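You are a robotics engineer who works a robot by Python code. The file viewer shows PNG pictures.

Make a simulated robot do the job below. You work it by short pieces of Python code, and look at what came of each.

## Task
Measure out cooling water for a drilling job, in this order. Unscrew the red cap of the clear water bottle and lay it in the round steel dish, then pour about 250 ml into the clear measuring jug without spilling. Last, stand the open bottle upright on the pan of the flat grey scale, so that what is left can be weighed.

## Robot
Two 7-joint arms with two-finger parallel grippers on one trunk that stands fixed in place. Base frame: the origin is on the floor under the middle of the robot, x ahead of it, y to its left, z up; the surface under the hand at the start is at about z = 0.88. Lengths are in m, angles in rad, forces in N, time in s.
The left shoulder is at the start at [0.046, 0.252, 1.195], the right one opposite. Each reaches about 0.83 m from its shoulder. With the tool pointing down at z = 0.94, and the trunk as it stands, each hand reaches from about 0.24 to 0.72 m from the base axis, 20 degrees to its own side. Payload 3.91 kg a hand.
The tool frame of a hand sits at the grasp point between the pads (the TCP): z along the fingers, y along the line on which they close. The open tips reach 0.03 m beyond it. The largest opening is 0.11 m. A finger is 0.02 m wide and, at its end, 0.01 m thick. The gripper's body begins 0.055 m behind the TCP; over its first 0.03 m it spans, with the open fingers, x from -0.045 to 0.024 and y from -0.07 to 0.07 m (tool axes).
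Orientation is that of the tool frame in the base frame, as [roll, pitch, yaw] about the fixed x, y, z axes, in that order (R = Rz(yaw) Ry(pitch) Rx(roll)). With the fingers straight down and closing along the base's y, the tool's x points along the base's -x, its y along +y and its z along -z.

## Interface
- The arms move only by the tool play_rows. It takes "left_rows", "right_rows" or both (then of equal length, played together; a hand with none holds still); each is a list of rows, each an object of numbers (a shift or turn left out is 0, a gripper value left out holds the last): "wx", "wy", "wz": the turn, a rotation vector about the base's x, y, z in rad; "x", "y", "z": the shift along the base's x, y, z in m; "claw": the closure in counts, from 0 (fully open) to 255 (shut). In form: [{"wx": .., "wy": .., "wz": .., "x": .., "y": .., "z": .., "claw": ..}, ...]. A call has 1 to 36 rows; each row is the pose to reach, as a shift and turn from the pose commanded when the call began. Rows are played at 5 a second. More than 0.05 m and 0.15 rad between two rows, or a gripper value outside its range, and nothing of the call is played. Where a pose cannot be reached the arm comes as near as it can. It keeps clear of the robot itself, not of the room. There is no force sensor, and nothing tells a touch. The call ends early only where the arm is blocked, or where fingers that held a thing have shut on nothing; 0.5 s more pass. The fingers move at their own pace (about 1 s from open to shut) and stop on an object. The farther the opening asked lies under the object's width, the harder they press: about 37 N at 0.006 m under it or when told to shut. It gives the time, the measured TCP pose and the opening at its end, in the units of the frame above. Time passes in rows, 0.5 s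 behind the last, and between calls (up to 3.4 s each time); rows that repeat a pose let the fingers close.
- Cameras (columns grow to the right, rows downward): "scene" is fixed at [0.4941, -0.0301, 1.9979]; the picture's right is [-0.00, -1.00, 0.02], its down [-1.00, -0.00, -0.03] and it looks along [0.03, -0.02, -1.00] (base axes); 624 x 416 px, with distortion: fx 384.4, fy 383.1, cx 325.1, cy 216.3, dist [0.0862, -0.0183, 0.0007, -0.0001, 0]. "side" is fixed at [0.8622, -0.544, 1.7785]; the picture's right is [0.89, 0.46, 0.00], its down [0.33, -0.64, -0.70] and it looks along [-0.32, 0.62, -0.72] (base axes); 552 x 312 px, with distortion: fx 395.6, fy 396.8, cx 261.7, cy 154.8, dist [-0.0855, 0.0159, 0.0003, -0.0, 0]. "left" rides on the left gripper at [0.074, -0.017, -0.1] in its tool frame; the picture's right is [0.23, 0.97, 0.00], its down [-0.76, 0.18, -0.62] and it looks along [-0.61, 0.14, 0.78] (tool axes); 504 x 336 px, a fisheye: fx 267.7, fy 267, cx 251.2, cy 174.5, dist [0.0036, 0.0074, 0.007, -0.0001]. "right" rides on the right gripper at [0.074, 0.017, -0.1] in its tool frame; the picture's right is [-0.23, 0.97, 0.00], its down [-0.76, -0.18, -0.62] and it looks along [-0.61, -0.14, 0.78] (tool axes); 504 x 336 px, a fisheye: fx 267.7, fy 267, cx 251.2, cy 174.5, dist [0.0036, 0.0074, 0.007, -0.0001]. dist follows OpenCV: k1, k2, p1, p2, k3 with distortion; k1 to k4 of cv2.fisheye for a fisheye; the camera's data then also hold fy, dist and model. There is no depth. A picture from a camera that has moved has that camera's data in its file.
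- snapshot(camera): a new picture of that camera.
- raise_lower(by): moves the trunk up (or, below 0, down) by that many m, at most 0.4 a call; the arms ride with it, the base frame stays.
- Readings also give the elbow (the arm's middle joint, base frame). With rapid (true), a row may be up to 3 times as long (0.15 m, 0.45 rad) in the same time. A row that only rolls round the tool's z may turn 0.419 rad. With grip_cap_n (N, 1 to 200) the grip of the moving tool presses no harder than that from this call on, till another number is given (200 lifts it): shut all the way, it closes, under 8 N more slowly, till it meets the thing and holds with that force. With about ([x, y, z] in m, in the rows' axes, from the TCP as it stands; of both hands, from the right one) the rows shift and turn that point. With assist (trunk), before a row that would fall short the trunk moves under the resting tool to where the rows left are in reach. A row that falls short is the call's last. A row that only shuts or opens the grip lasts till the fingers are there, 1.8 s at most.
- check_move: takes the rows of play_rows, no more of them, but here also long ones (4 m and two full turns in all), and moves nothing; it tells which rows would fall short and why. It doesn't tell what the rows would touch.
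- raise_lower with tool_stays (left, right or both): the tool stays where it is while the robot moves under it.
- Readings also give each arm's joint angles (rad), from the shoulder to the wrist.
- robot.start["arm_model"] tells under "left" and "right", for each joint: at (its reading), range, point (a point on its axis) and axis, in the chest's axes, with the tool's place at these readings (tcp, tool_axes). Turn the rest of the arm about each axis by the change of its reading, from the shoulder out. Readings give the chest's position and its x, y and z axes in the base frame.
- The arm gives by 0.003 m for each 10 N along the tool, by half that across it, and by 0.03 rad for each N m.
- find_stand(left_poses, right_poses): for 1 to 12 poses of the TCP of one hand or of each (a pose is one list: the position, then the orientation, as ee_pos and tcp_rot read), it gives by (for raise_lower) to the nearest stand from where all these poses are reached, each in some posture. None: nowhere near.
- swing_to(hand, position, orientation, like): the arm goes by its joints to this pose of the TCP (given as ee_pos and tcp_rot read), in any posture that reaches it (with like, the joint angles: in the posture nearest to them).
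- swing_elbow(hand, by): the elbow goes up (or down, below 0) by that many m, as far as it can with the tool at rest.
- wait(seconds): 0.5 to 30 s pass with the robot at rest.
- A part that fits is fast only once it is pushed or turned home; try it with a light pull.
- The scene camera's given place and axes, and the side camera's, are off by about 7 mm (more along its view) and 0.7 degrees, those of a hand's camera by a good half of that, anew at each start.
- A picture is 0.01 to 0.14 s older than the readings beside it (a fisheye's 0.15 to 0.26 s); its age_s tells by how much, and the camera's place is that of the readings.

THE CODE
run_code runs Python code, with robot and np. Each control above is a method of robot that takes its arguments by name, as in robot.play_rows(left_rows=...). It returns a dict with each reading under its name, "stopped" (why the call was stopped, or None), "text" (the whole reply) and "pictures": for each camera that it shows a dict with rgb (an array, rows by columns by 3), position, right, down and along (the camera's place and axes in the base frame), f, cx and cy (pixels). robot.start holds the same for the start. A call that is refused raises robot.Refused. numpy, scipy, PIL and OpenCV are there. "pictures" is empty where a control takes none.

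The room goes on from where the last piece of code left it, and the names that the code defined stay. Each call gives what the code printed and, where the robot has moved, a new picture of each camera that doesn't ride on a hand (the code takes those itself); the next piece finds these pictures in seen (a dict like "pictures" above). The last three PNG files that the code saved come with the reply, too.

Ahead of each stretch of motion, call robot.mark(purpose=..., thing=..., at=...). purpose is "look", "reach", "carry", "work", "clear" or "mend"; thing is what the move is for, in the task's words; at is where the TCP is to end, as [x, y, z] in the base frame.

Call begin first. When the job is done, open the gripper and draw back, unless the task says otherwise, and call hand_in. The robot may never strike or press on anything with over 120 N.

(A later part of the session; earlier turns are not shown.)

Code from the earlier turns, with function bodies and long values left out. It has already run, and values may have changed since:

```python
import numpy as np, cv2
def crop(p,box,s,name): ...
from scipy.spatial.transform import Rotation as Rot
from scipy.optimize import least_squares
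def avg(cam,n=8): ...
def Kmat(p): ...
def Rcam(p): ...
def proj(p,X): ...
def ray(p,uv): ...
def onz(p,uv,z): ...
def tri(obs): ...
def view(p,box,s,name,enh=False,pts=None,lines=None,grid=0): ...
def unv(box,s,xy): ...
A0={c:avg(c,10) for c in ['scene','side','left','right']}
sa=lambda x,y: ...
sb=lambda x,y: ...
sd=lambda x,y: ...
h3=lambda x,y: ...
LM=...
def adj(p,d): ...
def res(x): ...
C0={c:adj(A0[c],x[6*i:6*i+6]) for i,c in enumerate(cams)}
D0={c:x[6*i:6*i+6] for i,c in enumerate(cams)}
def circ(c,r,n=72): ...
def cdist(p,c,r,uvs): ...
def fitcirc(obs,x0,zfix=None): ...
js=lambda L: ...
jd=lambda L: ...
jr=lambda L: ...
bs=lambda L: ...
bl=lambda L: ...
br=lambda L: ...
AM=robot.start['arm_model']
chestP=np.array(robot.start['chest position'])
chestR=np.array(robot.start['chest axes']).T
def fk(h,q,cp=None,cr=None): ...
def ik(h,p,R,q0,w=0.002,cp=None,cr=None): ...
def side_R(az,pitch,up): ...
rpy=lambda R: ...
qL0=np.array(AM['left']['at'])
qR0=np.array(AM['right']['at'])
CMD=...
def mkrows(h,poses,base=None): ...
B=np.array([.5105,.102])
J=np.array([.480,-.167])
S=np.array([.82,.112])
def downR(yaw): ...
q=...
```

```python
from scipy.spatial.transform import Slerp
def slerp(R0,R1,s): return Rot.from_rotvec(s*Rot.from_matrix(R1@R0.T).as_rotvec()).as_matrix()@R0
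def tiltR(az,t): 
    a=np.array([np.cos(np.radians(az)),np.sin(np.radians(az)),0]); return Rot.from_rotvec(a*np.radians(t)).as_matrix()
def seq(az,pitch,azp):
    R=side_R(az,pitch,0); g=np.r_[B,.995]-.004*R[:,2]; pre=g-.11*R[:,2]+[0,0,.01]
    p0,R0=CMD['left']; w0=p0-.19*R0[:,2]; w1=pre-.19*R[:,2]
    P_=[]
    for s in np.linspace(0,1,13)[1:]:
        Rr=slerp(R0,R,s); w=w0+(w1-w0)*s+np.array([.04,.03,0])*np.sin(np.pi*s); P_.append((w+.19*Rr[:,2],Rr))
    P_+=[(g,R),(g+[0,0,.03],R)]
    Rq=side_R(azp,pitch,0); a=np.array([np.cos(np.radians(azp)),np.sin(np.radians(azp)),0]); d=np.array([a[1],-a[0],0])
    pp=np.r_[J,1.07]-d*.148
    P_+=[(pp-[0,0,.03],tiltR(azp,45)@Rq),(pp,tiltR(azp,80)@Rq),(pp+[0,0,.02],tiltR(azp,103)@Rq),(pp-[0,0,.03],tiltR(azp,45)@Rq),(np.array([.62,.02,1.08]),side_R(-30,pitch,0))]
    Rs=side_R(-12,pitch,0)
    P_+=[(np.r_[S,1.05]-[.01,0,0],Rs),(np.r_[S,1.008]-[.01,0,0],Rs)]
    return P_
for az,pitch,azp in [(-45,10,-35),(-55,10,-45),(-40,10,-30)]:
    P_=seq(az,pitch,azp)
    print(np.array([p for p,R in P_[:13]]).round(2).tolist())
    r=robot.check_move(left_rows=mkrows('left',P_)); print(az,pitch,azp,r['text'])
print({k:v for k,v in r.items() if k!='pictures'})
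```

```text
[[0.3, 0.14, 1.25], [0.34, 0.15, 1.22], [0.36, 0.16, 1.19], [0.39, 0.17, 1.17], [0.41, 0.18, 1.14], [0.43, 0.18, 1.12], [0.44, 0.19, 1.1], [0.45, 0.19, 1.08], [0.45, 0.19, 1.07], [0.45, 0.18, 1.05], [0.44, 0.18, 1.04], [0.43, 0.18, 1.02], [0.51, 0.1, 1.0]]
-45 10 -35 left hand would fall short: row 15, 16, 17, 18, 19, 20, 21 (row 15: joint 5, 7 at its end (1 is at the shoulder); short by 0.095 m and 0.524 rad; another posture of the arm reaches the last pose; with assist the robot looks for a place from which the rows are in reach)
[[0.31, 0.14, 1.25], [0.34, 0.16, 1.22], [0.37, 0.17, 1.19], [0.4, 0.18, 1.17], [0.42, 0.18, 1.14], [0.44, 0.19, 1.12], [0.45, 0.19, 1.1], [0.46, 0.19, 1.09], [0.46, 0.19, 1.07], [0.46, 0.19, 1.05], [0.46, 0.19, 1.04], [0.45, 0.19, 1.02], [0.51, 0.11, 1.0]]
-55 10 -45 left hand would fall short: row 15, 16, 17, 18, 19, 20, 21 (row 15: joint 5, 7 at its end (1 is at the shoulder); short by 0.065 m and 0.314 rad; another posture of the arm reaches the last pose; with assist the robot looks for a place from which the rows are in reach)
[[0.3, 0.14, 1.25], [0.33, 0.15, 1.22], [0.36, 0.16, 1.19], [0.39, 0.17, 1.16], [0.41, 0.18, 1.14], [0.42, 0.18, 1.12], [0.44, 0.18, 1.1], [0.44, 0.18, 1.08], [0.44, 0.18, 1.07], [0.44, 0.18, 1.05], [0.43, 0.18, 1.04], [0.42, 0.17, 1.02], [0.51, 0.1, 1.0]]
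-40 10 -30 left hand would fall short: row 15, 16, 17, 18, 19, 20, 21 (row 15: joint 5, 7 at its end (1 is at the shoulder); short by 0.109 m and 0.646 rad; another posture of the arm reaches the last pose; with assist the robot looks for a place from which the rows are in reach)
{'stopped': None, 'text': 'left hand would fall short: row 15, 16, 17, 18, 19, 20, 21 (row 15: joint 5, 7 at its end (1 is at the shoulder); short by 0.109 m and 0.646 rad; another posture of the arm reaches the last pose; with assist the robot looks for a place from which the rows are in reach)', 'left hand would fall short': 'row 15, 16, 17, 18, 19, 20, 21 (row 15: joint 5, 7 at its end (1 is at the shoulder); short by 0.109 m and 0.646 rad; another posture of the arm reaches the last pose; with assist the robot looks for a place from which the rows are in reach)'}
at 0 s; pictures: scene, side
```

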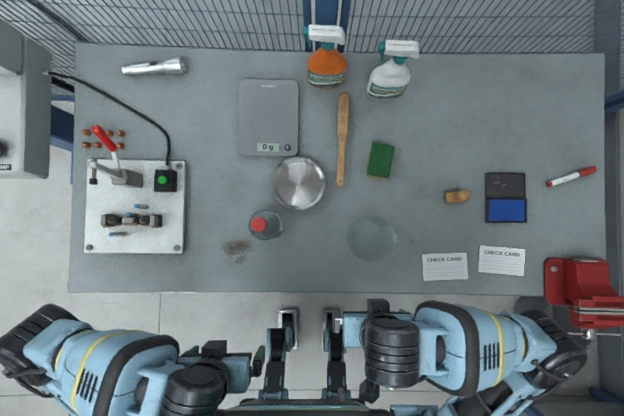

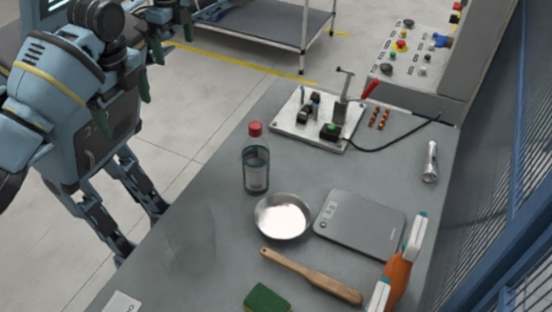

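```python
HP=np.array([[0,y,z] for y in(-.065,.065) for z in(.03,0,-.05)]+[[.1,-.017,-.085],[.1,-.017,-.12],[-.045,.07,-.055],[-.045,-.07,-.055]])
def bclear(p,R):
    X=p+HP@R.T; dz=np.maximum(X[:,2]-1.127,0); r=np.interp(X[:,2],[1.04,1.095],[.038,.017]); 
    return np.hypot(np.maximum(np.linalg.norm(X[:,:2]-B,axis=1)-r,0),dz).min()
out=[]
for az in (-45,-55):
  for pitch in (10,20,30):
    for dist in (.13,.16):
      for dz in (.03,.07):
        R=side_R(az,pitch,0); a=side_R(az,0,0)[:,2]; pre=np.r_[B,.995+dz]-dist*a
        for q0 in ([.8,1.2,-.8,2.3,0,-.4,.9],[1.2,1.3,-1.2,2.3,-.3,-.4,1.3]):
            qp,e=ik('left',pre,R,np.array(q0))
            if e>1e-3: continue
            F=[fk('left',qL0+(qp-qL0)*s_) for s_ in np.linspace(0,1,21)]
            ps=np.array([f[0] for f in F]); L_=np.linalg.norm(np.diff(ps,axis=0),axis=1).sum()
            rot=sum(Rot.from_matrix(F[i+1][1]@F[i][1].T).magnitude() for i in range(20))
            print(az,pitch,dist,dz,qp.round(2),'clr %.3f len %.2f rot %.2f minx %.2f miny %.2f'%(min(bclear(f[0],f[1]) for f in F),L_,rot,ps[:,0].min(),ps[:,1].min()),F[-1][2][3].round(2))
P_=seq(-45,10,-35); q=np.array([.82,.77,-.81,2.14,.24,-.5,.63])
for p,R in P_[12:]:
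    q,e=ik('left',p,R,q); print(p.round(2),q.round(2),round(e,4),fk('left',q)[2][3].round(2))
```

```text
-45 10 0.13 0.03 [ 0.58  1.29 -0.66  2.41  0.02 -0.22  1.08] clr 0.053 len 0.41 rot 4.96 minx 0.25 miny 0.08 [0.09 0.57 1.09]
-45 10 0.13 0.03 [ 0.95  1.37 -1.08  2.41 -0.45 -0.25  1.6 ] clr 0.032 len 0.38 rot 5.02 minx 0.27 miny 0.07 [0.11 0.57 1.13]
-45 10 0.13 0.07 [ 0.76  1.37 -0.74  2.47  0.15 -0.27  1.08] clr 0.062 len 0.39 rot 4.96 minx 0.24 miny 0.08 [0.1  0.57 1.12]
-45 10 0.13 0.07 [ 1.18  1.42 -1.19  2.47 -0.18 -0.27  1.45] clr 0.047 len 0.36 rot 5.00 minx 0.26 miny 0.07 [0.11 0.58 1.15]
-45 10 0.16 0.03 [ 0.17  1.33 -0.28  2.45 -0.01 -0.15  1.09] clr 0.082 len 0.38 rot 4.97 minx 0.25 miny 0.09 [0.06 0.57 1.11]
-45 10 0.16 0.03 [ 0.95  1.49 -1.14  2.45 -0.89 -0.24  2.04] clr 0.048 len 0.36 rot 5.11 minx 0.27 miny 0.08 [0.09 0.58 1.16]
-45 20 0.13 0.03 [ 0.95  1.35 -0.95  2.44  0.46 -0.37  0.78] clr 0.046 len 0.48 rot 5.04 minx 0.23 miny 0.07 [0.11 0.57 1.12]
-45 20 0.13 0.03 [ 1.38  1.39 -1.42  2.44  0.24 -0.34  1.05] clr 0.036 len 0.44 rot 5.05 minx 0.24 miny 0.06 [0.13 0.57 1.15]
-45 20 0.13 0.07 [ 1.03  1.38 -0.89  2.49  0.68 -0.43  0.69] clr 0.067 len 0.49 rot 5.05 minx 0.22 miny 0.08 [0.12 0.57 1.14]
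-45 20 0.13 0.07 [ 1.46  1.41 -1.36  2.49  0.53 -0.38  0.87] clr 0.054 len 0.46 rot 5.03 minx 0.23 miny 0.06 [0.12 0.57 1.16]
-45 20 0.16 0.03 [ 0.81  1.48 -0.87  2.49  0.32 -0.27  0.93] clr 0.069 len 0.42 rot 5.05 minx 0.24 miny 0.09 [0.09 0.58 1.16]
-45 20 0.16 0.03 [ 1.25  1.5  -1.33  2.49  0.17 -0.26  1.09] clr 0.057 len 0.40 rot 5.05 minx 0.25 miny 0.08 [0.09 0.58 1.17]
-45 30 0.13 0.03 [ 1.05  1.31 -0.93  2.45  0.84 -0.61  0.52] clr 0.050 len 0.58 rot 5.17 minx 0.22 miny 0.07 [0.13 0.57 1.12]
-45 30 0.13 0.03 [ 1.47  1.36 -1.39  2.46  0.74 -0.53  0.67] clr 0.036 len 0.54 rot 5.14 minx 0.22 miny 0.05 [0.14 0.57 1.16]
-45 30 0.13 0.07 [ 1.11  1.32 -0.83  2.48  1.   -0.7   0.48] clr 0.071 len 0.60 rot 5.19 minx 0.21 miny 0.07 [0.13 0.57 1.13]
-45 30 0.13 0.07 [ 1.5   1.37 -1.26  2.48  0.94 -0.6   0.58] clr 0.060 len 0.56 rot 5.15 minx 0.21 miny 0.06 [0.14 0.57 1.16]
-55 10 0.13 0.03 [ 1.05  1.37 -1.11  2.24  0.02  0.09  1.16] clr 0.042 len 0.38 rot 4.87 minx 0.26 miny 0.09 [0.12 0.57 1.13]
-55 10 0.13 0.03 [ 0.99  1.37 -1.04  2.24 -0.14  0.09  1.31] clr 0.037 len 0.37 rot 4.89 minx 0.27 miny 0.09 [0.11 0.57 1.13]
-55 10 0.13 0.07 [ 1.42  1.43 -1.38  2.3  -0.1   0.07  1.4 ] clr 0.044 len 0.35 rot 4.90 minx 0.27 miny 0.09 [0.12 0.58 1.16]
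-55 10 0.13 0.07 [ 1.36  1.43 -1.32  2.3  -0.23  0.08  1.52] clr 0.043 len 0.34 rot 4.92 minx 0.27 miny 0.09 [0.12 0.58 1.16]
-55 10 0.16 0.03 [ 0.74  1.46 -0.82  2.26  0.13  0.17  1.04] clr 0.070 len 0.37 rot 4.87 minx 0.26 miny 0.11 [0.09 0.58 1.15]
-55 10 0.16 0.03 [ 0.81  1.47 -0.9   2.26  0.19  0.17  0.98] clr 0.070 len 0.37 rot 4.86 minx 0.26 miny 0.11 [0.09 0.58 1.15]
-55 10 0.16 0.07 [ 0.9   1.52 -0.88  2.32 -0.03  0.15  1.31] clr 0.078 len 0.33 rot 4.89 minx 0.27 miny 0.11 [0.08 0.58 1.17]
-55 10 0.16 0.07 [ 1.13  1.53 -1.11  2.31  0.06  0.15  1.23] clr 0.074 len 0.34 rot 4.88 minx 0.26 miny 0.11 [0.09 0.58 1.17]
-55 20 0.13 0.03 [ 0.77  1.31 -0.68  2.28  1.53 -0.34 -0.32] clr 0.040 len 0.67 rot 5.09 minx 0.21 miny 0.10 [0.11 0.57 1.11]
-55 20 0.13 0.03 [ 1.14  1.38 -1.1   2.28  1.56 -0.22 -0.31] clr 0.047 len 0.64 rot 5.04 minx 0.21 miny 0.10 [0.12 0.57 1.14]
-55 20 0.13 0.07 [ 0.82  1.33 -0.6   2.32  1.55 -0.42 -0.23] clr 0.058 len 0.66 rot 5.10 minx 0.20 miny 0.10 [0.11 0.57 1.12]
-55 20 0.13 0.07 [ 1.2   1.4  -1.02  2.32  1.58 -0.31 -0.23] clr 0.062 len 0.64 rot 5.04 minx 0.20 miny 0.10 [0.12 0.57 1.15]
-55 20 0.16 0.03 [ 1.14  1.49 -1.14  2.3  -1.1   0.18  2.35] clr 0.038 len 0.36 rot 5.11 minx 0.27 miny 0.10 [0.09 0.58 1.17]
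-55 20 0.16 0.03 [ 1.45  1.49 -1.46  2.3  -1.02  0.16  2.28] clr 0.037 len 0.35 rot 5.11 minx 0.27 miny 0.10 [0.1  0.58 1.17]
-55 20 0.16 0.07 [ 0.33  1.14  0.01  2.34  1.61 -0.67 -0.38] clr 0.073 len 0.74 rot 5.22 minx 0.20 miny 0.10 [0.07 0.55 1.05]
-55 20 0.16 0.07 [ 1.37  1.52 -1.24  2.34 -1.19  0.24  2.55] clr 0.043 len 0.32 rot 5.15 minx 0.27 miny 0.11 [0.09 0.58 1.18]
-55 30 0.13 0.03 [ 0.95  1.29 -0.77  2.3   1.4  -0.57 -0.12] clr 0.034 len 0.69 rot 5.19 minx 0.21 miny 0.09 [0.13 0.57 1.12]
-55 30 0.13 0.03 [ 1.33  1.36 -1.19  2.3   1.41 -0.45 -0.08] clr 0.044 len 0.66 rot 5.13 minx 0.21 miny 0.08 [0.13 0.57 1.15]
-55 30 0.13 0.07 [ 0.99  1.29 -0.66  2.32  1.47 -0.67 -0.08] clr 0.052 len 0.70 rot 5.21 minx 0.20 miny 0.09 [0.13 0.57 1.12]
-55 30 0.13 0.07 [ 1.34  1.36 -1.06  2.32  1.5  -0.56 -0.06] clr 0.057 len 0.67 rot 5.15 minx 0.20 miny 0.08 [0.13 0.57 1.15]
-55 30 0.16 0.03 [ 0.81  1.42 -0.67  2.32  1.55 -0.49 -0.26] clr 0.054 len 0.69 rot 5.21 minx 0.21 miny 0.10 [0.1  0.58 1.14]
-55 30 0.16 0.03 [ 1.21  1.46 -1.1   2.32  1.57 -0.41 -0.25] clr 0.054 len 0.67 rot 5.16 minx 0.21 miny 0.10 [0.1  0.58 1.16]
-55 30 0.16 0.07 [ 0.85  1.43 -0.57  2.35  1.62 -0.57 -0.21] clr 0.067 len 0.69 rot 5.22 minx 0.20 miny 0.10 [0.1  0.58 1.15]
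-55 30 0.16 0.07 [ 1.26  1.48 -1.01  2.35  1.65 -0.5  -0.22] clr 0.066 len 0.67 rot 5.17 minx 0.20 miny 0.10 [0.1  0.58 1.17]
[0.51 0.1  1.  ] [ 0.91  0.84 -0.9   2.11  0.36 -0.39  0.59] 0.0 [0.19 0.48 1.  ]
[0.51 0.1  1.03] [ 0.98  0.86 -0.9   2.16  0.42 -0.45  0.6 ] 0.0 [0.2  0.49 1.01]
[ 0.56 -0.05  1.04] [ 1.2   0.3  -1.15  1.87 -0.23 -0.92  0.28] 0.0 [0.3  0.32 0.99]
[ 0.56 -0.05  1.07] [ 1.38  0.34 -1.33  1.89 -0.33 -1.02 -0.07] 0.0 [0.33 0.33 1.03]
[ 0.56 -0.05  1.09] [ 1.5   0.36 -1.45  1.89 -0.38 -1.05 -0.31] 0.0 [0.34 0.34 1.06]
[ 0.56 -0.05  1.04] [ 1.17  0.29 -1.12  1.87 -0.22 -0.91  0.24] 0.0 [0.29 0.32 0.98]
[0.62 0.02 1.08] [ 1.13  0.31 -0.78  1.82  0.2  -0.83  0.56] 0.0 [0.29 0.33 0.98]
[0.81 0.11 1.05] [ 1.4   0.12 -0.7   0.93  0.05 -0.45  0.61] 0.0 [0.35 0.27 1.05]
[0.81 0.11 1.01] [ 1.35  0.08 -0.66  0.84 -0.04 -0.35  0.63] 0.0 [0.34 0.26 1.03]
at 0 s; pictures: none, as the robot has not moved
```

```python
RG=side_R(-45,10,0); aG=side_R(-45,0,0)[:,2]; pre=np.r_[B,1.04]-.14*aG
qp,e=ik('left',pre,RG,np.array([.8,1.2,-.8,2.3,0,-.4,.9])); print(qp.round(2),e)
robot.mark(purpose='reach',thing='clear water bottle',at=[float(B[0]),float(B[1]),.995])
r=robot.swing_to(hand='left',position=[float(v) for v in pre],orientation=rpy(RG),like=[float(v) for v in qp]); print(r['text'])
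CMD['left']=(pre,RG); last=r
L1=avg('left',6); view(L1,(0,0,504,336),3,'a.png',grid=20)
```

```text
[ 0.53  1.35 -0.59  2.45  0.01 -0.21  1.14] 3.8022479147605926e-05
t: 4.5
left_ee_pos: [0.4108, 0.2007, 1.0406]
left_tcp_rot: [-3.14, 1.396, 2.356]
left_grip_width: 0.1103
left_joint angles: [0.532, 1.34, -0.588, 2.449, 0.033, -0.222, 1.107]
left_elbow: [0.0868, 0.5699, 1.1078]
right_ee_pos: [0.3408, -0.1328, 1.2928]
right_tcp_rot: [3.139, -0.001, 3.139]
right_grip_width: 0.1101
right_joint angles: [2.382, 0.553, -1.18, 1.873, -0.955, 2.004, -1.6]
right_elbow: [0.3089, -0.4029, 1.336]
trunk travel left (down, up): [-0.452, 0.062]
chest position: [0.0279, -0.0013, 1.2018]
chest axes: [[0.9379, 0.0, -0.3469], [0.0, 1.0, 0.0], [0.3469, 0.0, 0.9379]]
at 4 s; pictures: scene, side, a.png
```

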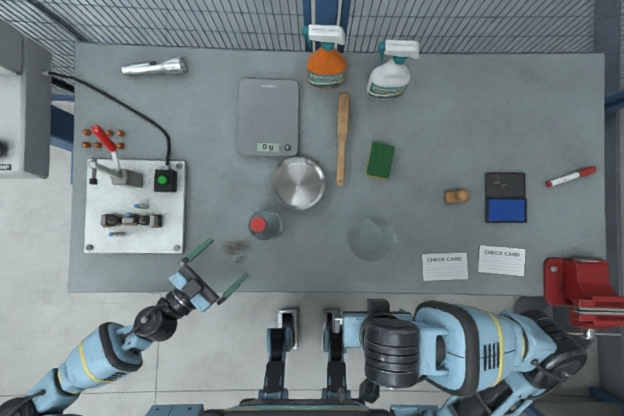

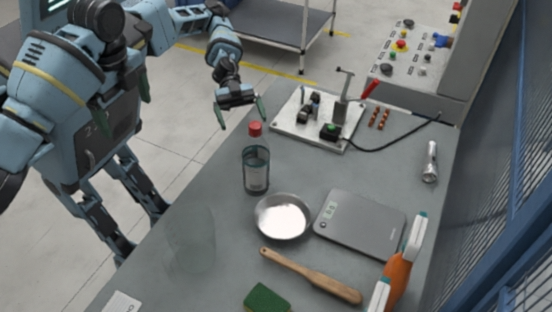

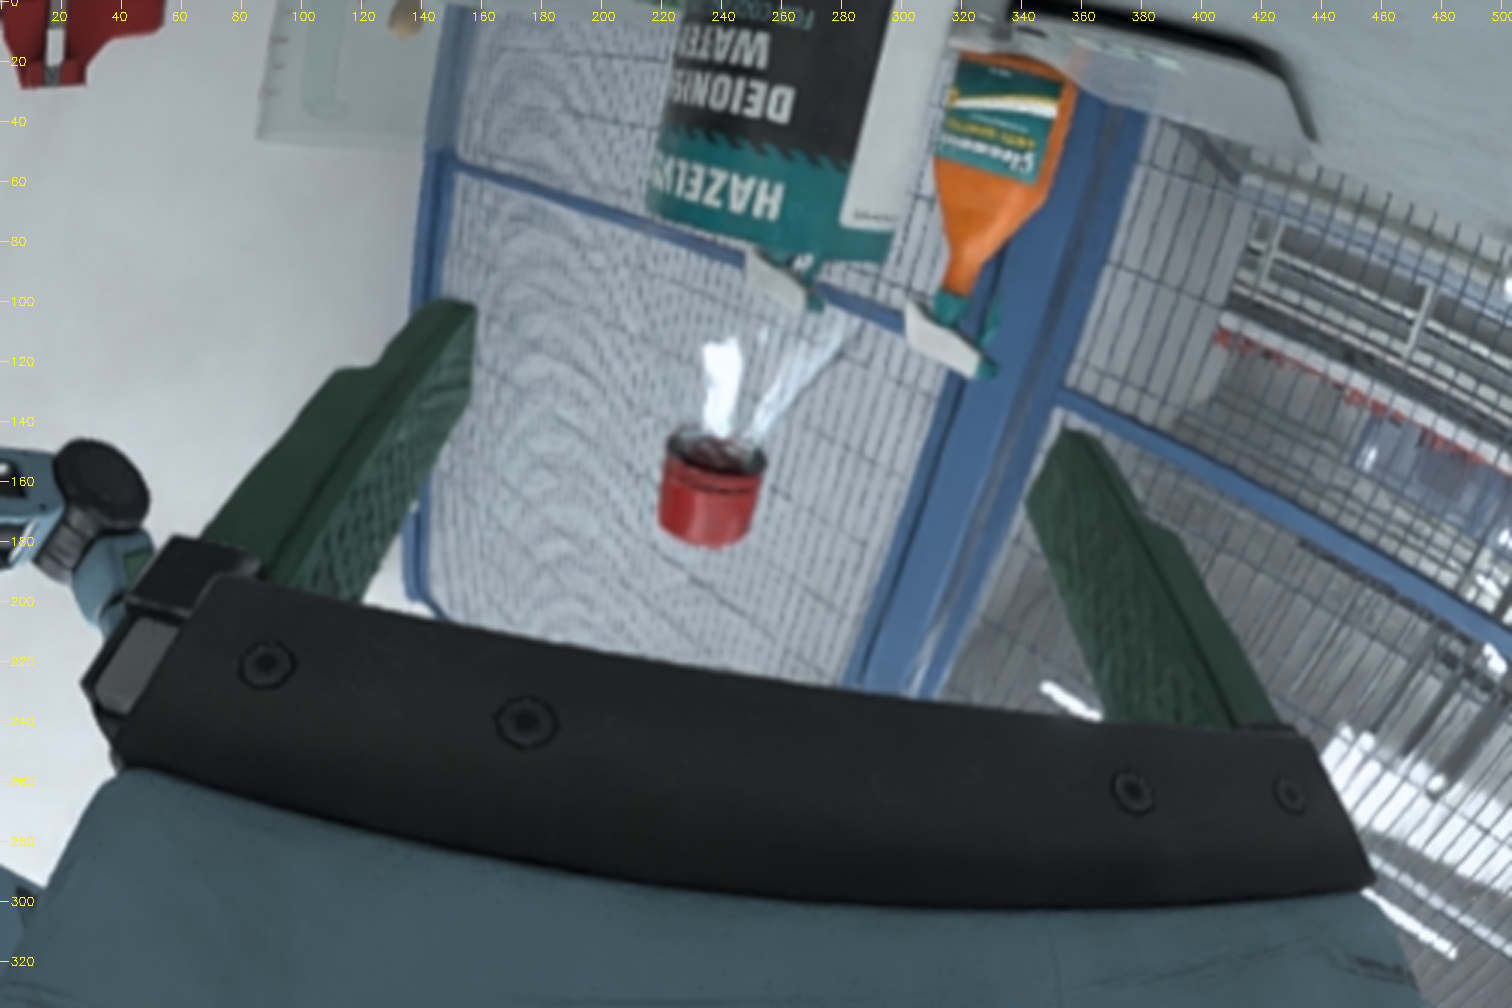

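```python
Rstart={h:Rot.from_euler('xyz',robot.start[h+'_tcp_rot']).as_matrix() for h in('left','right')}
def hadj(p,h):
    M=Rcam(p).T@Rcam(A0[h]); return adj(p,np.r_[M@D0[h][:3],M@D0[h][3:]])
def fadj(p,c): return adj(p,D0[c])
L1c=hadj(L1,'left')
L=[circ((B[0],B[1],z),r,40) for z,r in [(1.127,.0165),(1.099,.0165),(1.0215,.038)]]
view(L1c,(195,50,315,195),8,'a.png',lines=L,grid=10)
view(L1c,(195,50,315,195),8,'b.png',enh=(1,99),grid=10)
view(L1c,(70,0,180,70),10,'c.png',enh=(1,99),lines=[circ((J[0],J[1],1.024),.059)],grid=10)
P_=seq(-45,10,-35)[12:]
print(robot.check_move(left_rows=mkrows('left',P_))['text'])
```

```text
every row is in reach
at 4 s; pictures: scene, side, a.png, b.png, c.png
```

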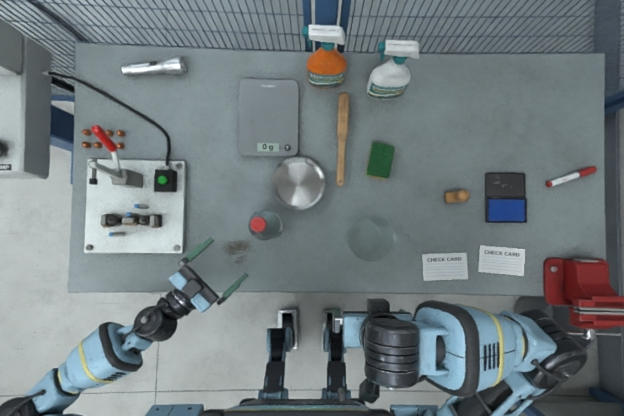

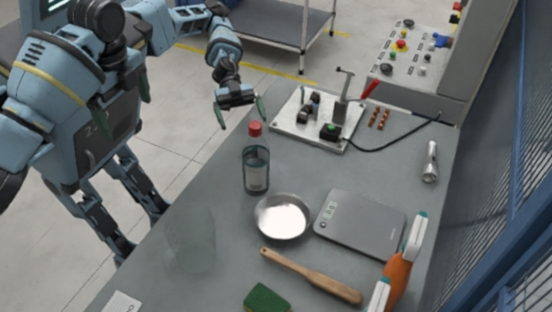

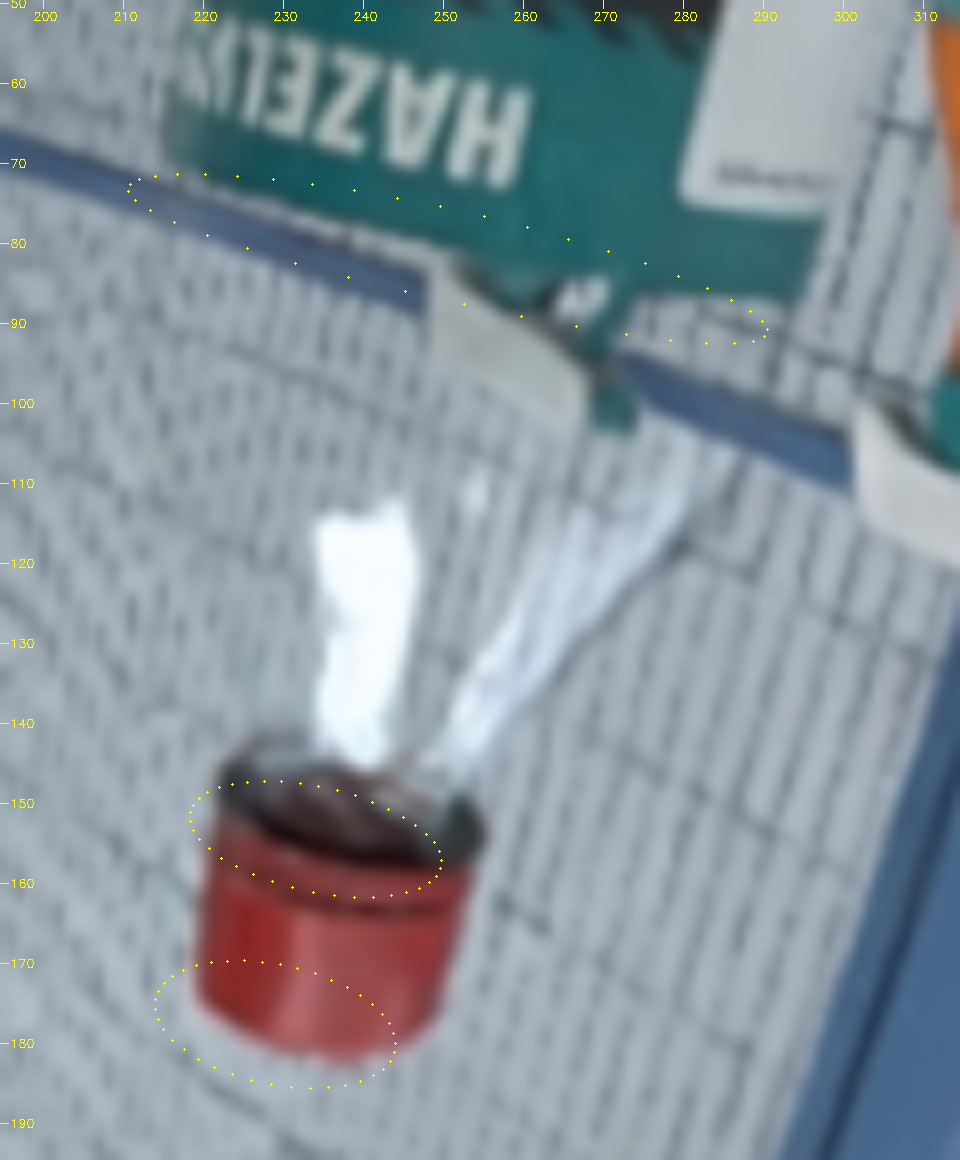

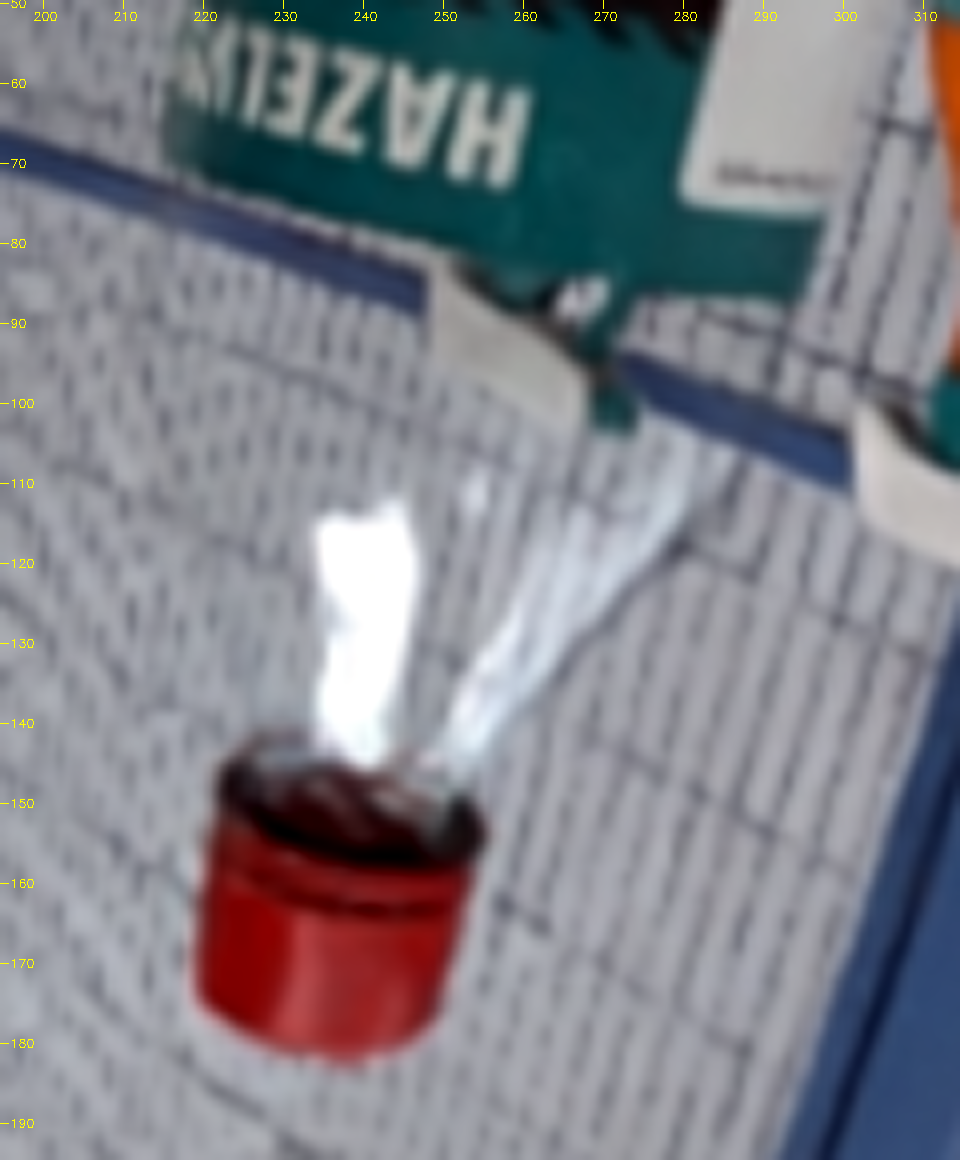

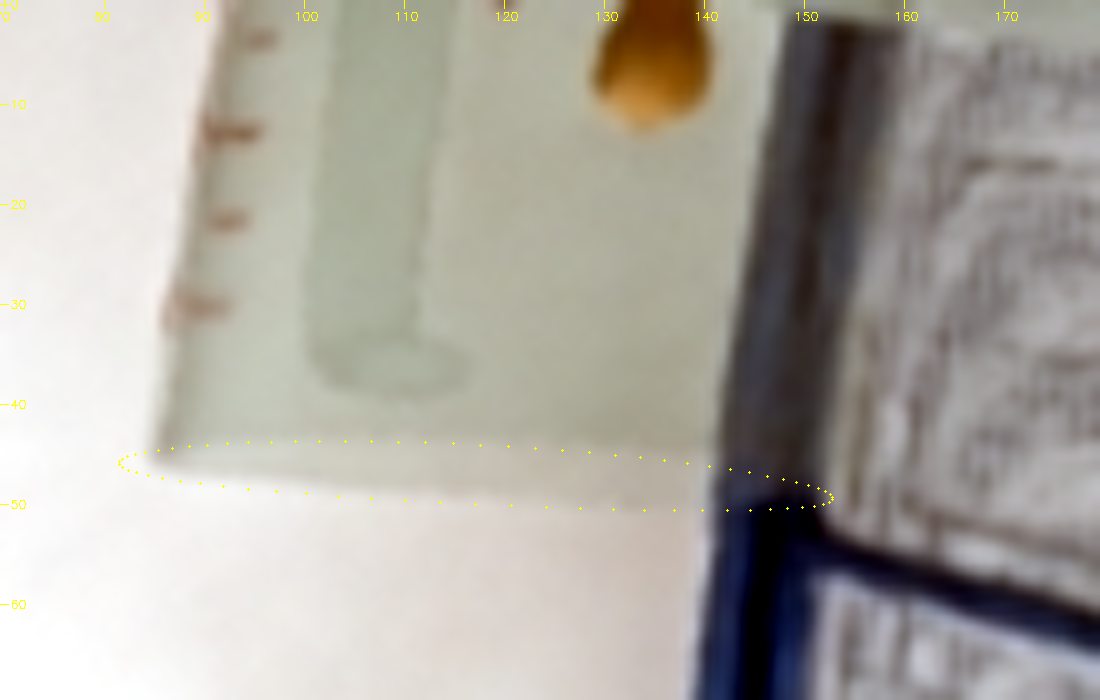

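```python
cams=['scene','side','left','right']
VIEWS={c:(A0[c],c) for c in cams}; VIEWS['L1']=(L1,'left')
l1=lambda L:[unv((195,50),8,q) for q in L]; l1j=lambda L:[unv((70,0),10,q) for q in L]
# circles: (object, zname, rname, view, pixels)
CIR=[('B','zl','rl','side',bs([(370,394),(270,418),(207,490),(470,420),(535,495),(370,632),(280,612),(460,610)])),
('B','zl','rl','left',bl([(178,650),(220,745),(320,805),(420,817),(520,790),(598,700),(380,487),(280,500),(500,525)])),
('B','zl','rl','right',br([(727,510),(700,620),(625,708),(700,425),(500,385),(420,440),(378,520)])),
('B','zl','rl','L1',l1([(161,150),(250,200),(400,240),(700,293),(803,298)])),
('B','zc','rc','side',bs([(362,100),(280,158),(444,158),(362,211)])),
('B','zc','rc','scene',[sa(939,734),sa(939,810),sa(901,772),sa(978,772)]),
('B','zc','rc','right',br([(945,885),(925,955),(880,997),(890,838),(830,860),(797,900)])),
('B','zc','rc','L1',l1([(194,975),(230,1028),(310,1062),(380,1058),(440,1015)])),
('J','zr','rr','scene',js([(500,186),(640,222),(740,305),(755,570),(660,685),(500,741),(340,690),(245,580),(250,325),(350,228)])),
('J','zr','rr','side',jd([(140,440),(165,335),(260,228),(360,190),(643,400),(590,540),(450,608),(320,615),(200,565)])),
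('J','zr','rr','right',jr([(620,376),(480,398),(800,412),(900,495),(350,480),(296,620),(335,780),(430,900),(800,905),(890,820)])),
('J','zr','rr','L1',l1j([(152,462),(300,484),(450,497),(650,510)]))]
G0=dict(Bx=.511,By=.103,Jx=.48,Jy=-.167,zl=1.02,rl=.038,zc=1.126,rc=.0165,zr=1.024,rr=.059,zt=.884,fx=.007,fz=.03)
TIPS={'left':[(-1,h3(474,304)),(1,h3(1063,428))],'right':[(-1,h3(479,435)),(1,h3(1059,315))]}
def bundle():
    gk=list(G0); vk=list(VIEWS); names=list(LM)
    X0=np.array([tri([(VIEWS[c][0],o[c]) for c in o])[0] for o in LM.values()])
    def unpack(x):
        D={c:x[6*i:6*i+6] for i,c in enumerate(cams)}; o=24
        N={v:x[o+6*i:o+6*i+6] for i,v in enumerate(vk)}; o+=6*len(vk)
        G=dict(zip(gk,x[o:o+len(gk)])); o+=len(gk); C={}
        for v,(p,c) in VIEWS.items():
            M=Rcam(p).T@Rcam(A0[c]); C[v]=adj(p,np.r_[M@D[c][:3],M@D[c][3:]]+N[v])
        return D,N,G,C,x[o:].reshape(-1,3)
    def res(x):
        D,N,G,C,X=unpack(x); r=[]
        for i,c in enumerate(cams):
            s=1 if i<2 else .55; r+=list(D[c][:3]/(.005*s))+list(D[c][3:]/(.008*s))
        for v in vk: r+=list(N[v][:3]/.0006)+list(N[v][3:]/.0015)
        for j,k in enumerate(names):
            for c,uv in LM[k].items(): r+=list((proj(C[c],X[j])[0]-uv)/.45)
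            if k[0]=='c' and k[2]=='_': r.append((X[j,2]-G['zt'])/.0005)
        r.append((G['zt']-.88)/.004)
        for ob,zn,rn,v,uv in CIR: r+=list(np.array(cdist(C[v],(G[ob+'x'],G[ob+'y'],G[zn]),G[rn],uv))/.6)
        for h in TIPS:
            for sg,uv in TIPS[h]:
                r+=list((proj(adj(A0[h],D[h]),np.array(robot.start[h+'_ee_pos'])+Rstart[h]@[G['fx'],sg*.055,G['fz']])[0]-uv)/1.2)
        return np.array(r)
    s=least_squares(res,np.r_[np.zeros(24+6*len(vk)),list(G0.values()),X0.ravel()],x_scale=.002,loss='soft_l1',max_nfev=25)
    print(s.cost,len(s.fun),s.fun[-8:].round(1)); return unpack(s.x)+(names,)
D1,N1,G1,C1,X1,nm=bundle()
print({k:round(float(v),4) for k,v in G1.items()}); print({k:v.round(4) for k,v in D1.items()}); print(dict(zip(nm,X1.round(4).tolist())))
```

```text
44.524663994675905 248 [ 0.4  0.2 -0.4 -0.5 -0.4 -0.1  0.4  0.3]
{'Bx': 0.5147, 'By': 0.0989, 'Jx': 0.4833, 'Jy': -0.1712, 'zl': 1.0195, 'rl': 0.0384, 'zc': 1.1268, 'rc': 0.0166, 'zr': 1.025, 'rr': 0.0592, 'zt': 0.8842, 'fx': 0.0083, 'fz': 0.026}
{'scene': array([ 0.0044, -0.0012, -0.0032, -0.005 , -0.0044,  0.0108]), 'side': array([ 0.0028, -0.0072,  0.0065, -0.0068, -0.0018, -0.0045]), 'left': array([ 0.0041, -0.    , -0.0006, -0.0073, -0.0005, -0.0056]), 'right': array([ 0.001 , -0.0027,  0.0003,  0.004 ,  0.0013, -0.0015])}
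{'green': [0.6359, 0.3832, 0.9385], 'scr_nr': [0.4506, 0.354, 0.9005], 'scr_fr': [0.6797, 0.3531, 0.9023], 'scr_nl': [0.4509, 0.5848, 0.8998], 'hole': [0.639, -0.098, 0.9098], 'knob': [0.7395, 0.0522, 0.8987], 'logo': [0.916, 0.1098, 0.8941], 'cap': [0.5136, 0.1004, 1.1257], 'c1_nl': [0.3617, -0.3414, 0.8842], 'c1_fl': [0.4376, -0.3377, 0.8843], 'c1_fr': [0.444, -0.4645, 0.8843], 'c1_nr': [0.3688, -0.4673, 0.8842], 'c2_nl': [0.3903, -0.4965, 0.8843], 'c2_fl': [0.4654, -0.504, 0.8842], 'c2_fr': [0.4563, -0.6299, 0.8843], 'c2_nr': [0.3799, -0.6241, 0.8842]}
at 4 s; pictures: none, as the robot has not moved
```

```python
D0=D1; B=np.array([.514,.0995]); J=np.array([.483,-.171])
ss=lambda s:(lambda t:t*t*(3-2*t))(np.clip(s,0,1))
def trap(s,a=.15):
    s=np.clip(s,0,1); v=1/(1-a)
    return v*s*s/(2*a) if s<a else (1-v*(1-s)**2/(2*a) if s>1-a else v*(s-a/2))
def unwrap(rows):
    prev=np.zeros(3)
    for r in rows:
        w=np.array([r['wx'],r['wy'],r['wz']]); n=np.linalg.norm(w)
        if n>1e-6:
            c=[w/n*(n+2*np.pi*k) for k in(-2,-1,0,1)]; w=min(c,key=lambda v:np.linalg.norm(v-prev))
        r['wx'],r['wy'],r['wz']=map(float,w); prev=w
    return rows
pR0,RR0=CMD['right']; top=np.r_[B,1.185]
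for Y in(-4.3,-4.6,-4.9):
    PR=[(pR0+(top-pR0)*s,downR(Y*s)) for s in np.linspace(0,1,9)[1:]]+[(np.r_[B,1.137],downR(Y))]+[(np.r_[B,1.137],downR(Y+d)) for d in [1,2,3,4,4.5,5,5.2,5.4,5.6,5.8,6.0]]
    print(Y,robot.check_move(right_rows=unwrap(mkrows('right',PR)))['text'])
```

```text
-4.3 right hand would fall short: row 8, 17, 18, 19, 20 (row 8: the arm would meet the robot's body; short by 0.033 m and 0.454 rad; another posture of the arm reaches the last pose; with assist the robot looks for a place from which the rows are in reach)
-4.6 right hand would fall short: row 8, 19, 20 (row 8: the arm would meet the robot's body; short by 0.034 m and 0.506 rad; another posture of the arm reaches the last pose; with assist the robot looks for a place from which the rows are in reach)
-4.9 right hand would fall short: row 8, 20 (row 8: the arm would meet the robot's body; short by 0.032 m and 0.489 rad; another posture of the arm reaches the last pose; with assist the robot looks for a place from which the rows are in reach)
at 4 s; pictures: scene, side
```

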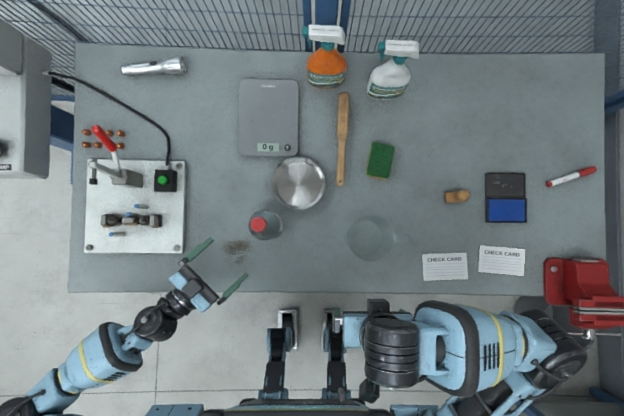

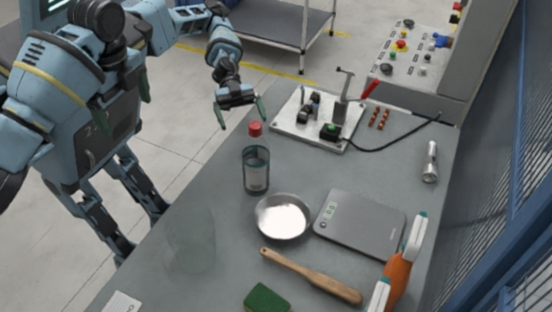

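```python
gL=np.r_[B,.995]-.002*aG
for Y,zt_ in((-4.8,1.175),(-4.8,1.167),(-4.8,1.15),(0,1.185),(-3,1.185)):
    top=np.r_[B,zt_]
    PR=[(pR0+(top-pR0)*s,downR(Y*s)) for s in np.linspace(0,1,17)[1:]]+[(np.r_[B,1.137],downR(Y))]+[(np.r_[B,1.137],downR(Y+d)) for d in [1,2,3,4,5,5.6] if Y+d<.9]+[(np.r_[B,z],downR(min(.8,Y+5.6))) for z in (1.15,1.16,1.17,1.18)]
    print(Y,zt_,robot.check_move(right_rows=unwrap(mkrows('right',PR)),left_rows=mkrows('left',[(gL,RG)]*len(PR)))['text'])
```

```text
-4.8 1.175 every row is in reach
-4.8 1.167 every row is in reach
-4.8 1.15 every row is in reach
0 1.185 right hand would fall short: row 16 (row 16: the arm would meet the robot's body; short by 0.005 m and 0.0 rad; another posture of the arm reaches the last pose; with assist the robot looks for a place from which the rows are in reach)
-3 1.185 right hand would fall short: row 16 (row 16: the arm would meet the robot's body; short by 0.019 m and 0.175 rad; another posture of the arm reaches the last pose; with assist the robot looks for a place from which the rows are in reach)
at 4 s; pictures: scene, side
```

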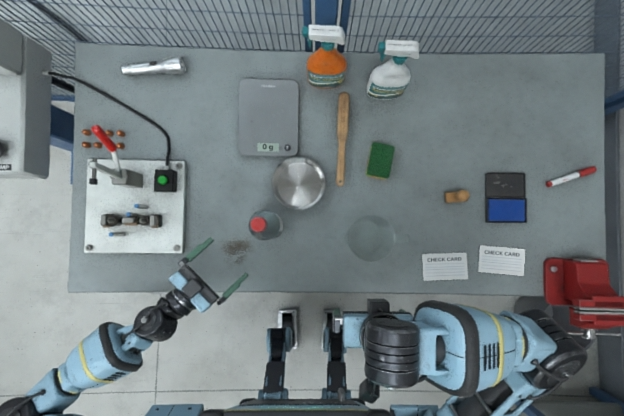

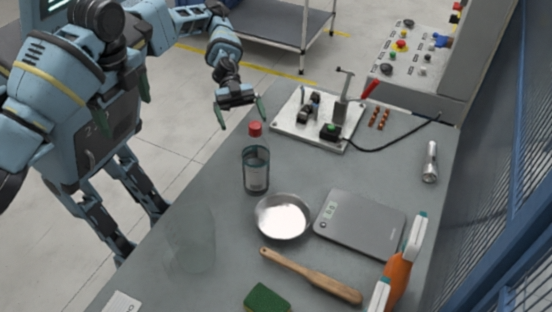

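```python
def play(left=None,right=None,check=False,**kw):
    global last
    a={}
    if left is not None: a['left_rows']=unwrap(mkrows('left',left))
    if right is not None: a['right_rows']=unwrap(mkrows('right',right))
    if check:
        t=robot.check_move(**a)['text']; print('check:',t); return t.startswith('every')
    r=robot.play_rows(**a,**kw); last=r
    for h,P_ in(('left',left),('right',right)):
        if P_ is not None: CMD[h]=(np.array(P_[-1][0],float),P_[-1][1])
    print('stopped:',r['stopped']); print('\n'.join(l for l in r['text'].split('\n') if not l.startswith(('trunk','chest axes'))))
    return r
n=36; top=np.r_[B,1.17]; YW=-4.8; p0=CMD['left'][0]
PL=[];PR=[]
for i in range(1,n+1):
    s=ss(i/14); p=p0+(gL-p0)*s; p[2]=p0[2]+(gL[2]-p0[2])*ss(i/10)
    PL.append((p,RG,0 if i<=15 else 255))
    s=trap(i/n,.1); PR.append((pR0+(top-pR0)*ss(i/n),downR(YW*s),100*ss(i/n)))
if play(PL,PR,check=True):
    robot.mark(purpose='reach',thing='clear water bottle and its red cap',at=[float(v) for v in gL])
    play(PL,PR,grip_cap_n=30)
    R1=hadj(avg('right',6),'right'); L2=hadj(avg('left',4),'left')
    view(R1,(0,0,504,336),3,'a.png',grid=20,lines=[circ((B[0],B[1],1.127),.0166,40)])
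    view(L2,(0,0,504,336),2,'b.png',grid=20,lines=[circ((B[0],B[1],1.0195),.0384,60)])
```

```text
check: every row is in reach
stopped: None
t: 13.0
left_ee_pos: [0.5125, 0.1, 0.9959]
left_tcp_rot: [3.113, 1.395, 2.329]
left_grip_width: 0.0692
left_joint angles: [1.038, 0.862, -1.052, 2.091, 0.18, -0.37, 0.831]
left_elbow: [0.2065, 0.488, 1.0201]
right_ee_pos: [0.5151, 0.0999, 1.169]
right_tcp_rot: [-3.138, 0.001, -1.657]
right_grip_width: 0.0689
right_joint angles: [2.3, -0.209, -1.649, 0.85, -1.192, 1.693, 2.726]
right_elbow: [0.3459, -0.1534, 1.307]
left joints allow a turn about the tool's z of: [5.585, -3.665]
right joints allow a turn about the tool's z of: [0.175, -5.76]
chest position: [0.0276, -0.0014, 1.2015]
at 13 s; pictures: scene, side, a.png, b.png
```

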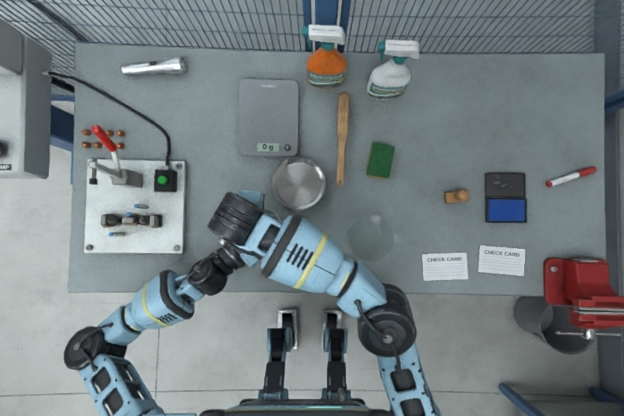

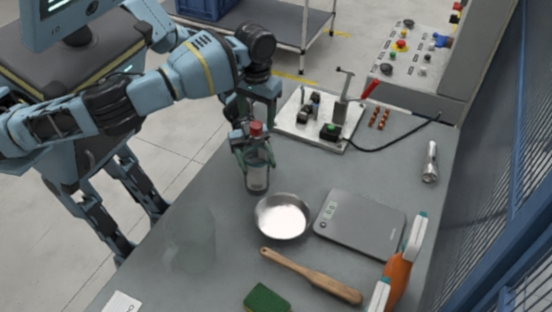

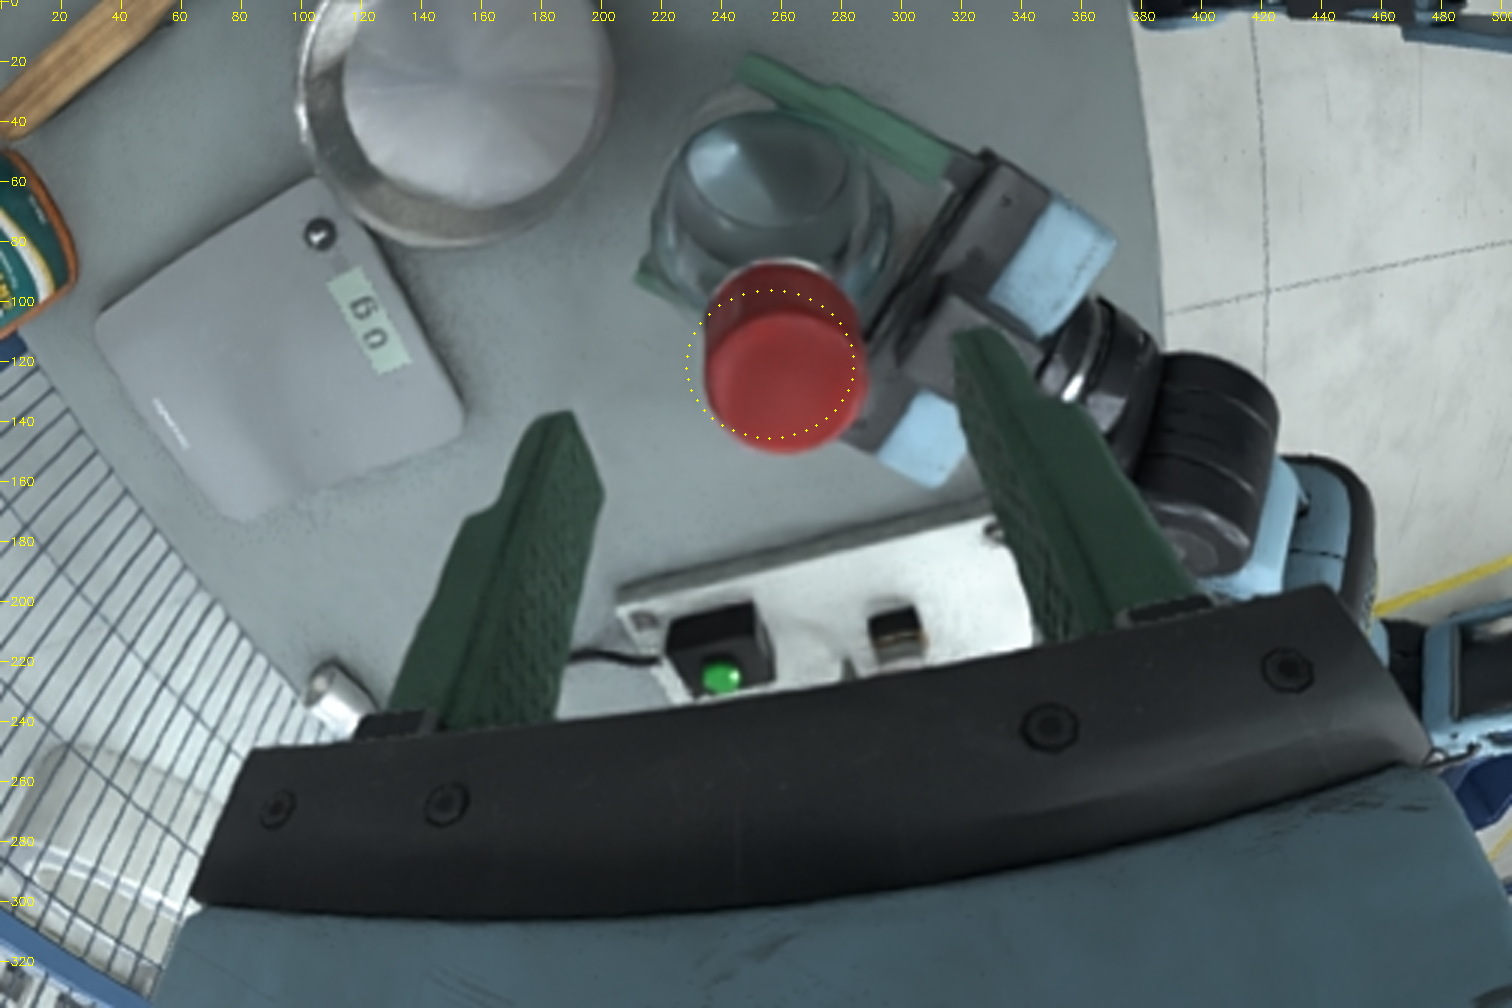

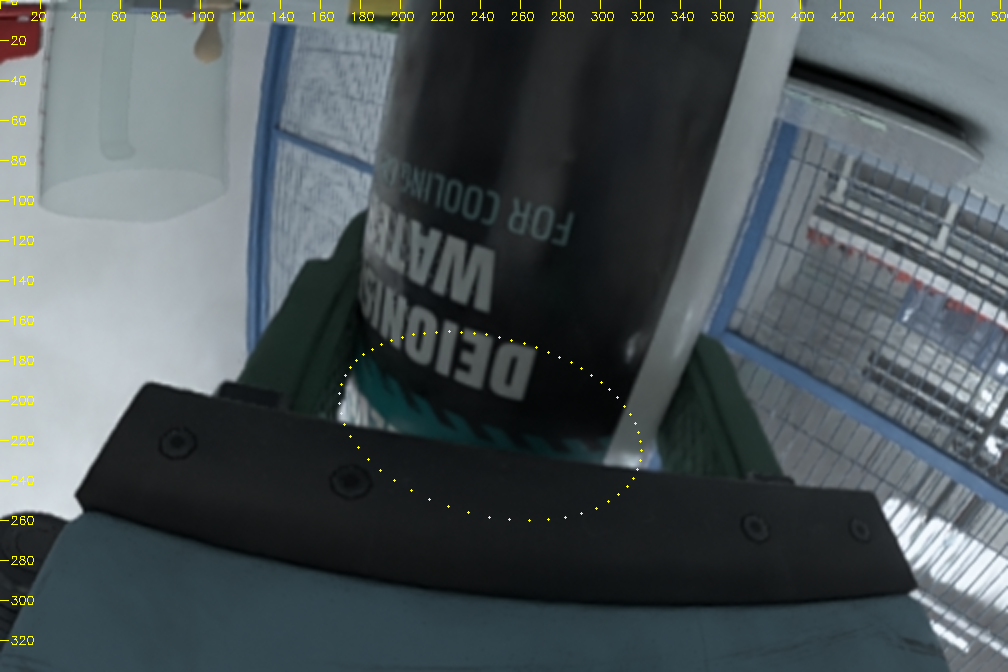

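```python
SD1=fadj(avg('side',8),'side')
view(R1,(195,15,315,160),8,'a.png',grid=10,enh=(.5,99))
view(SD1,(225,112,290,202),12,'b.png',enh=(0.5,99.5),grid=10)
view(C0['scene'],(242,202,290,246),20,'c.png',enh=(0.5,99.5),grid=10)
```

```text
at 13 s; pictures: a.png, b.png, c.png
```

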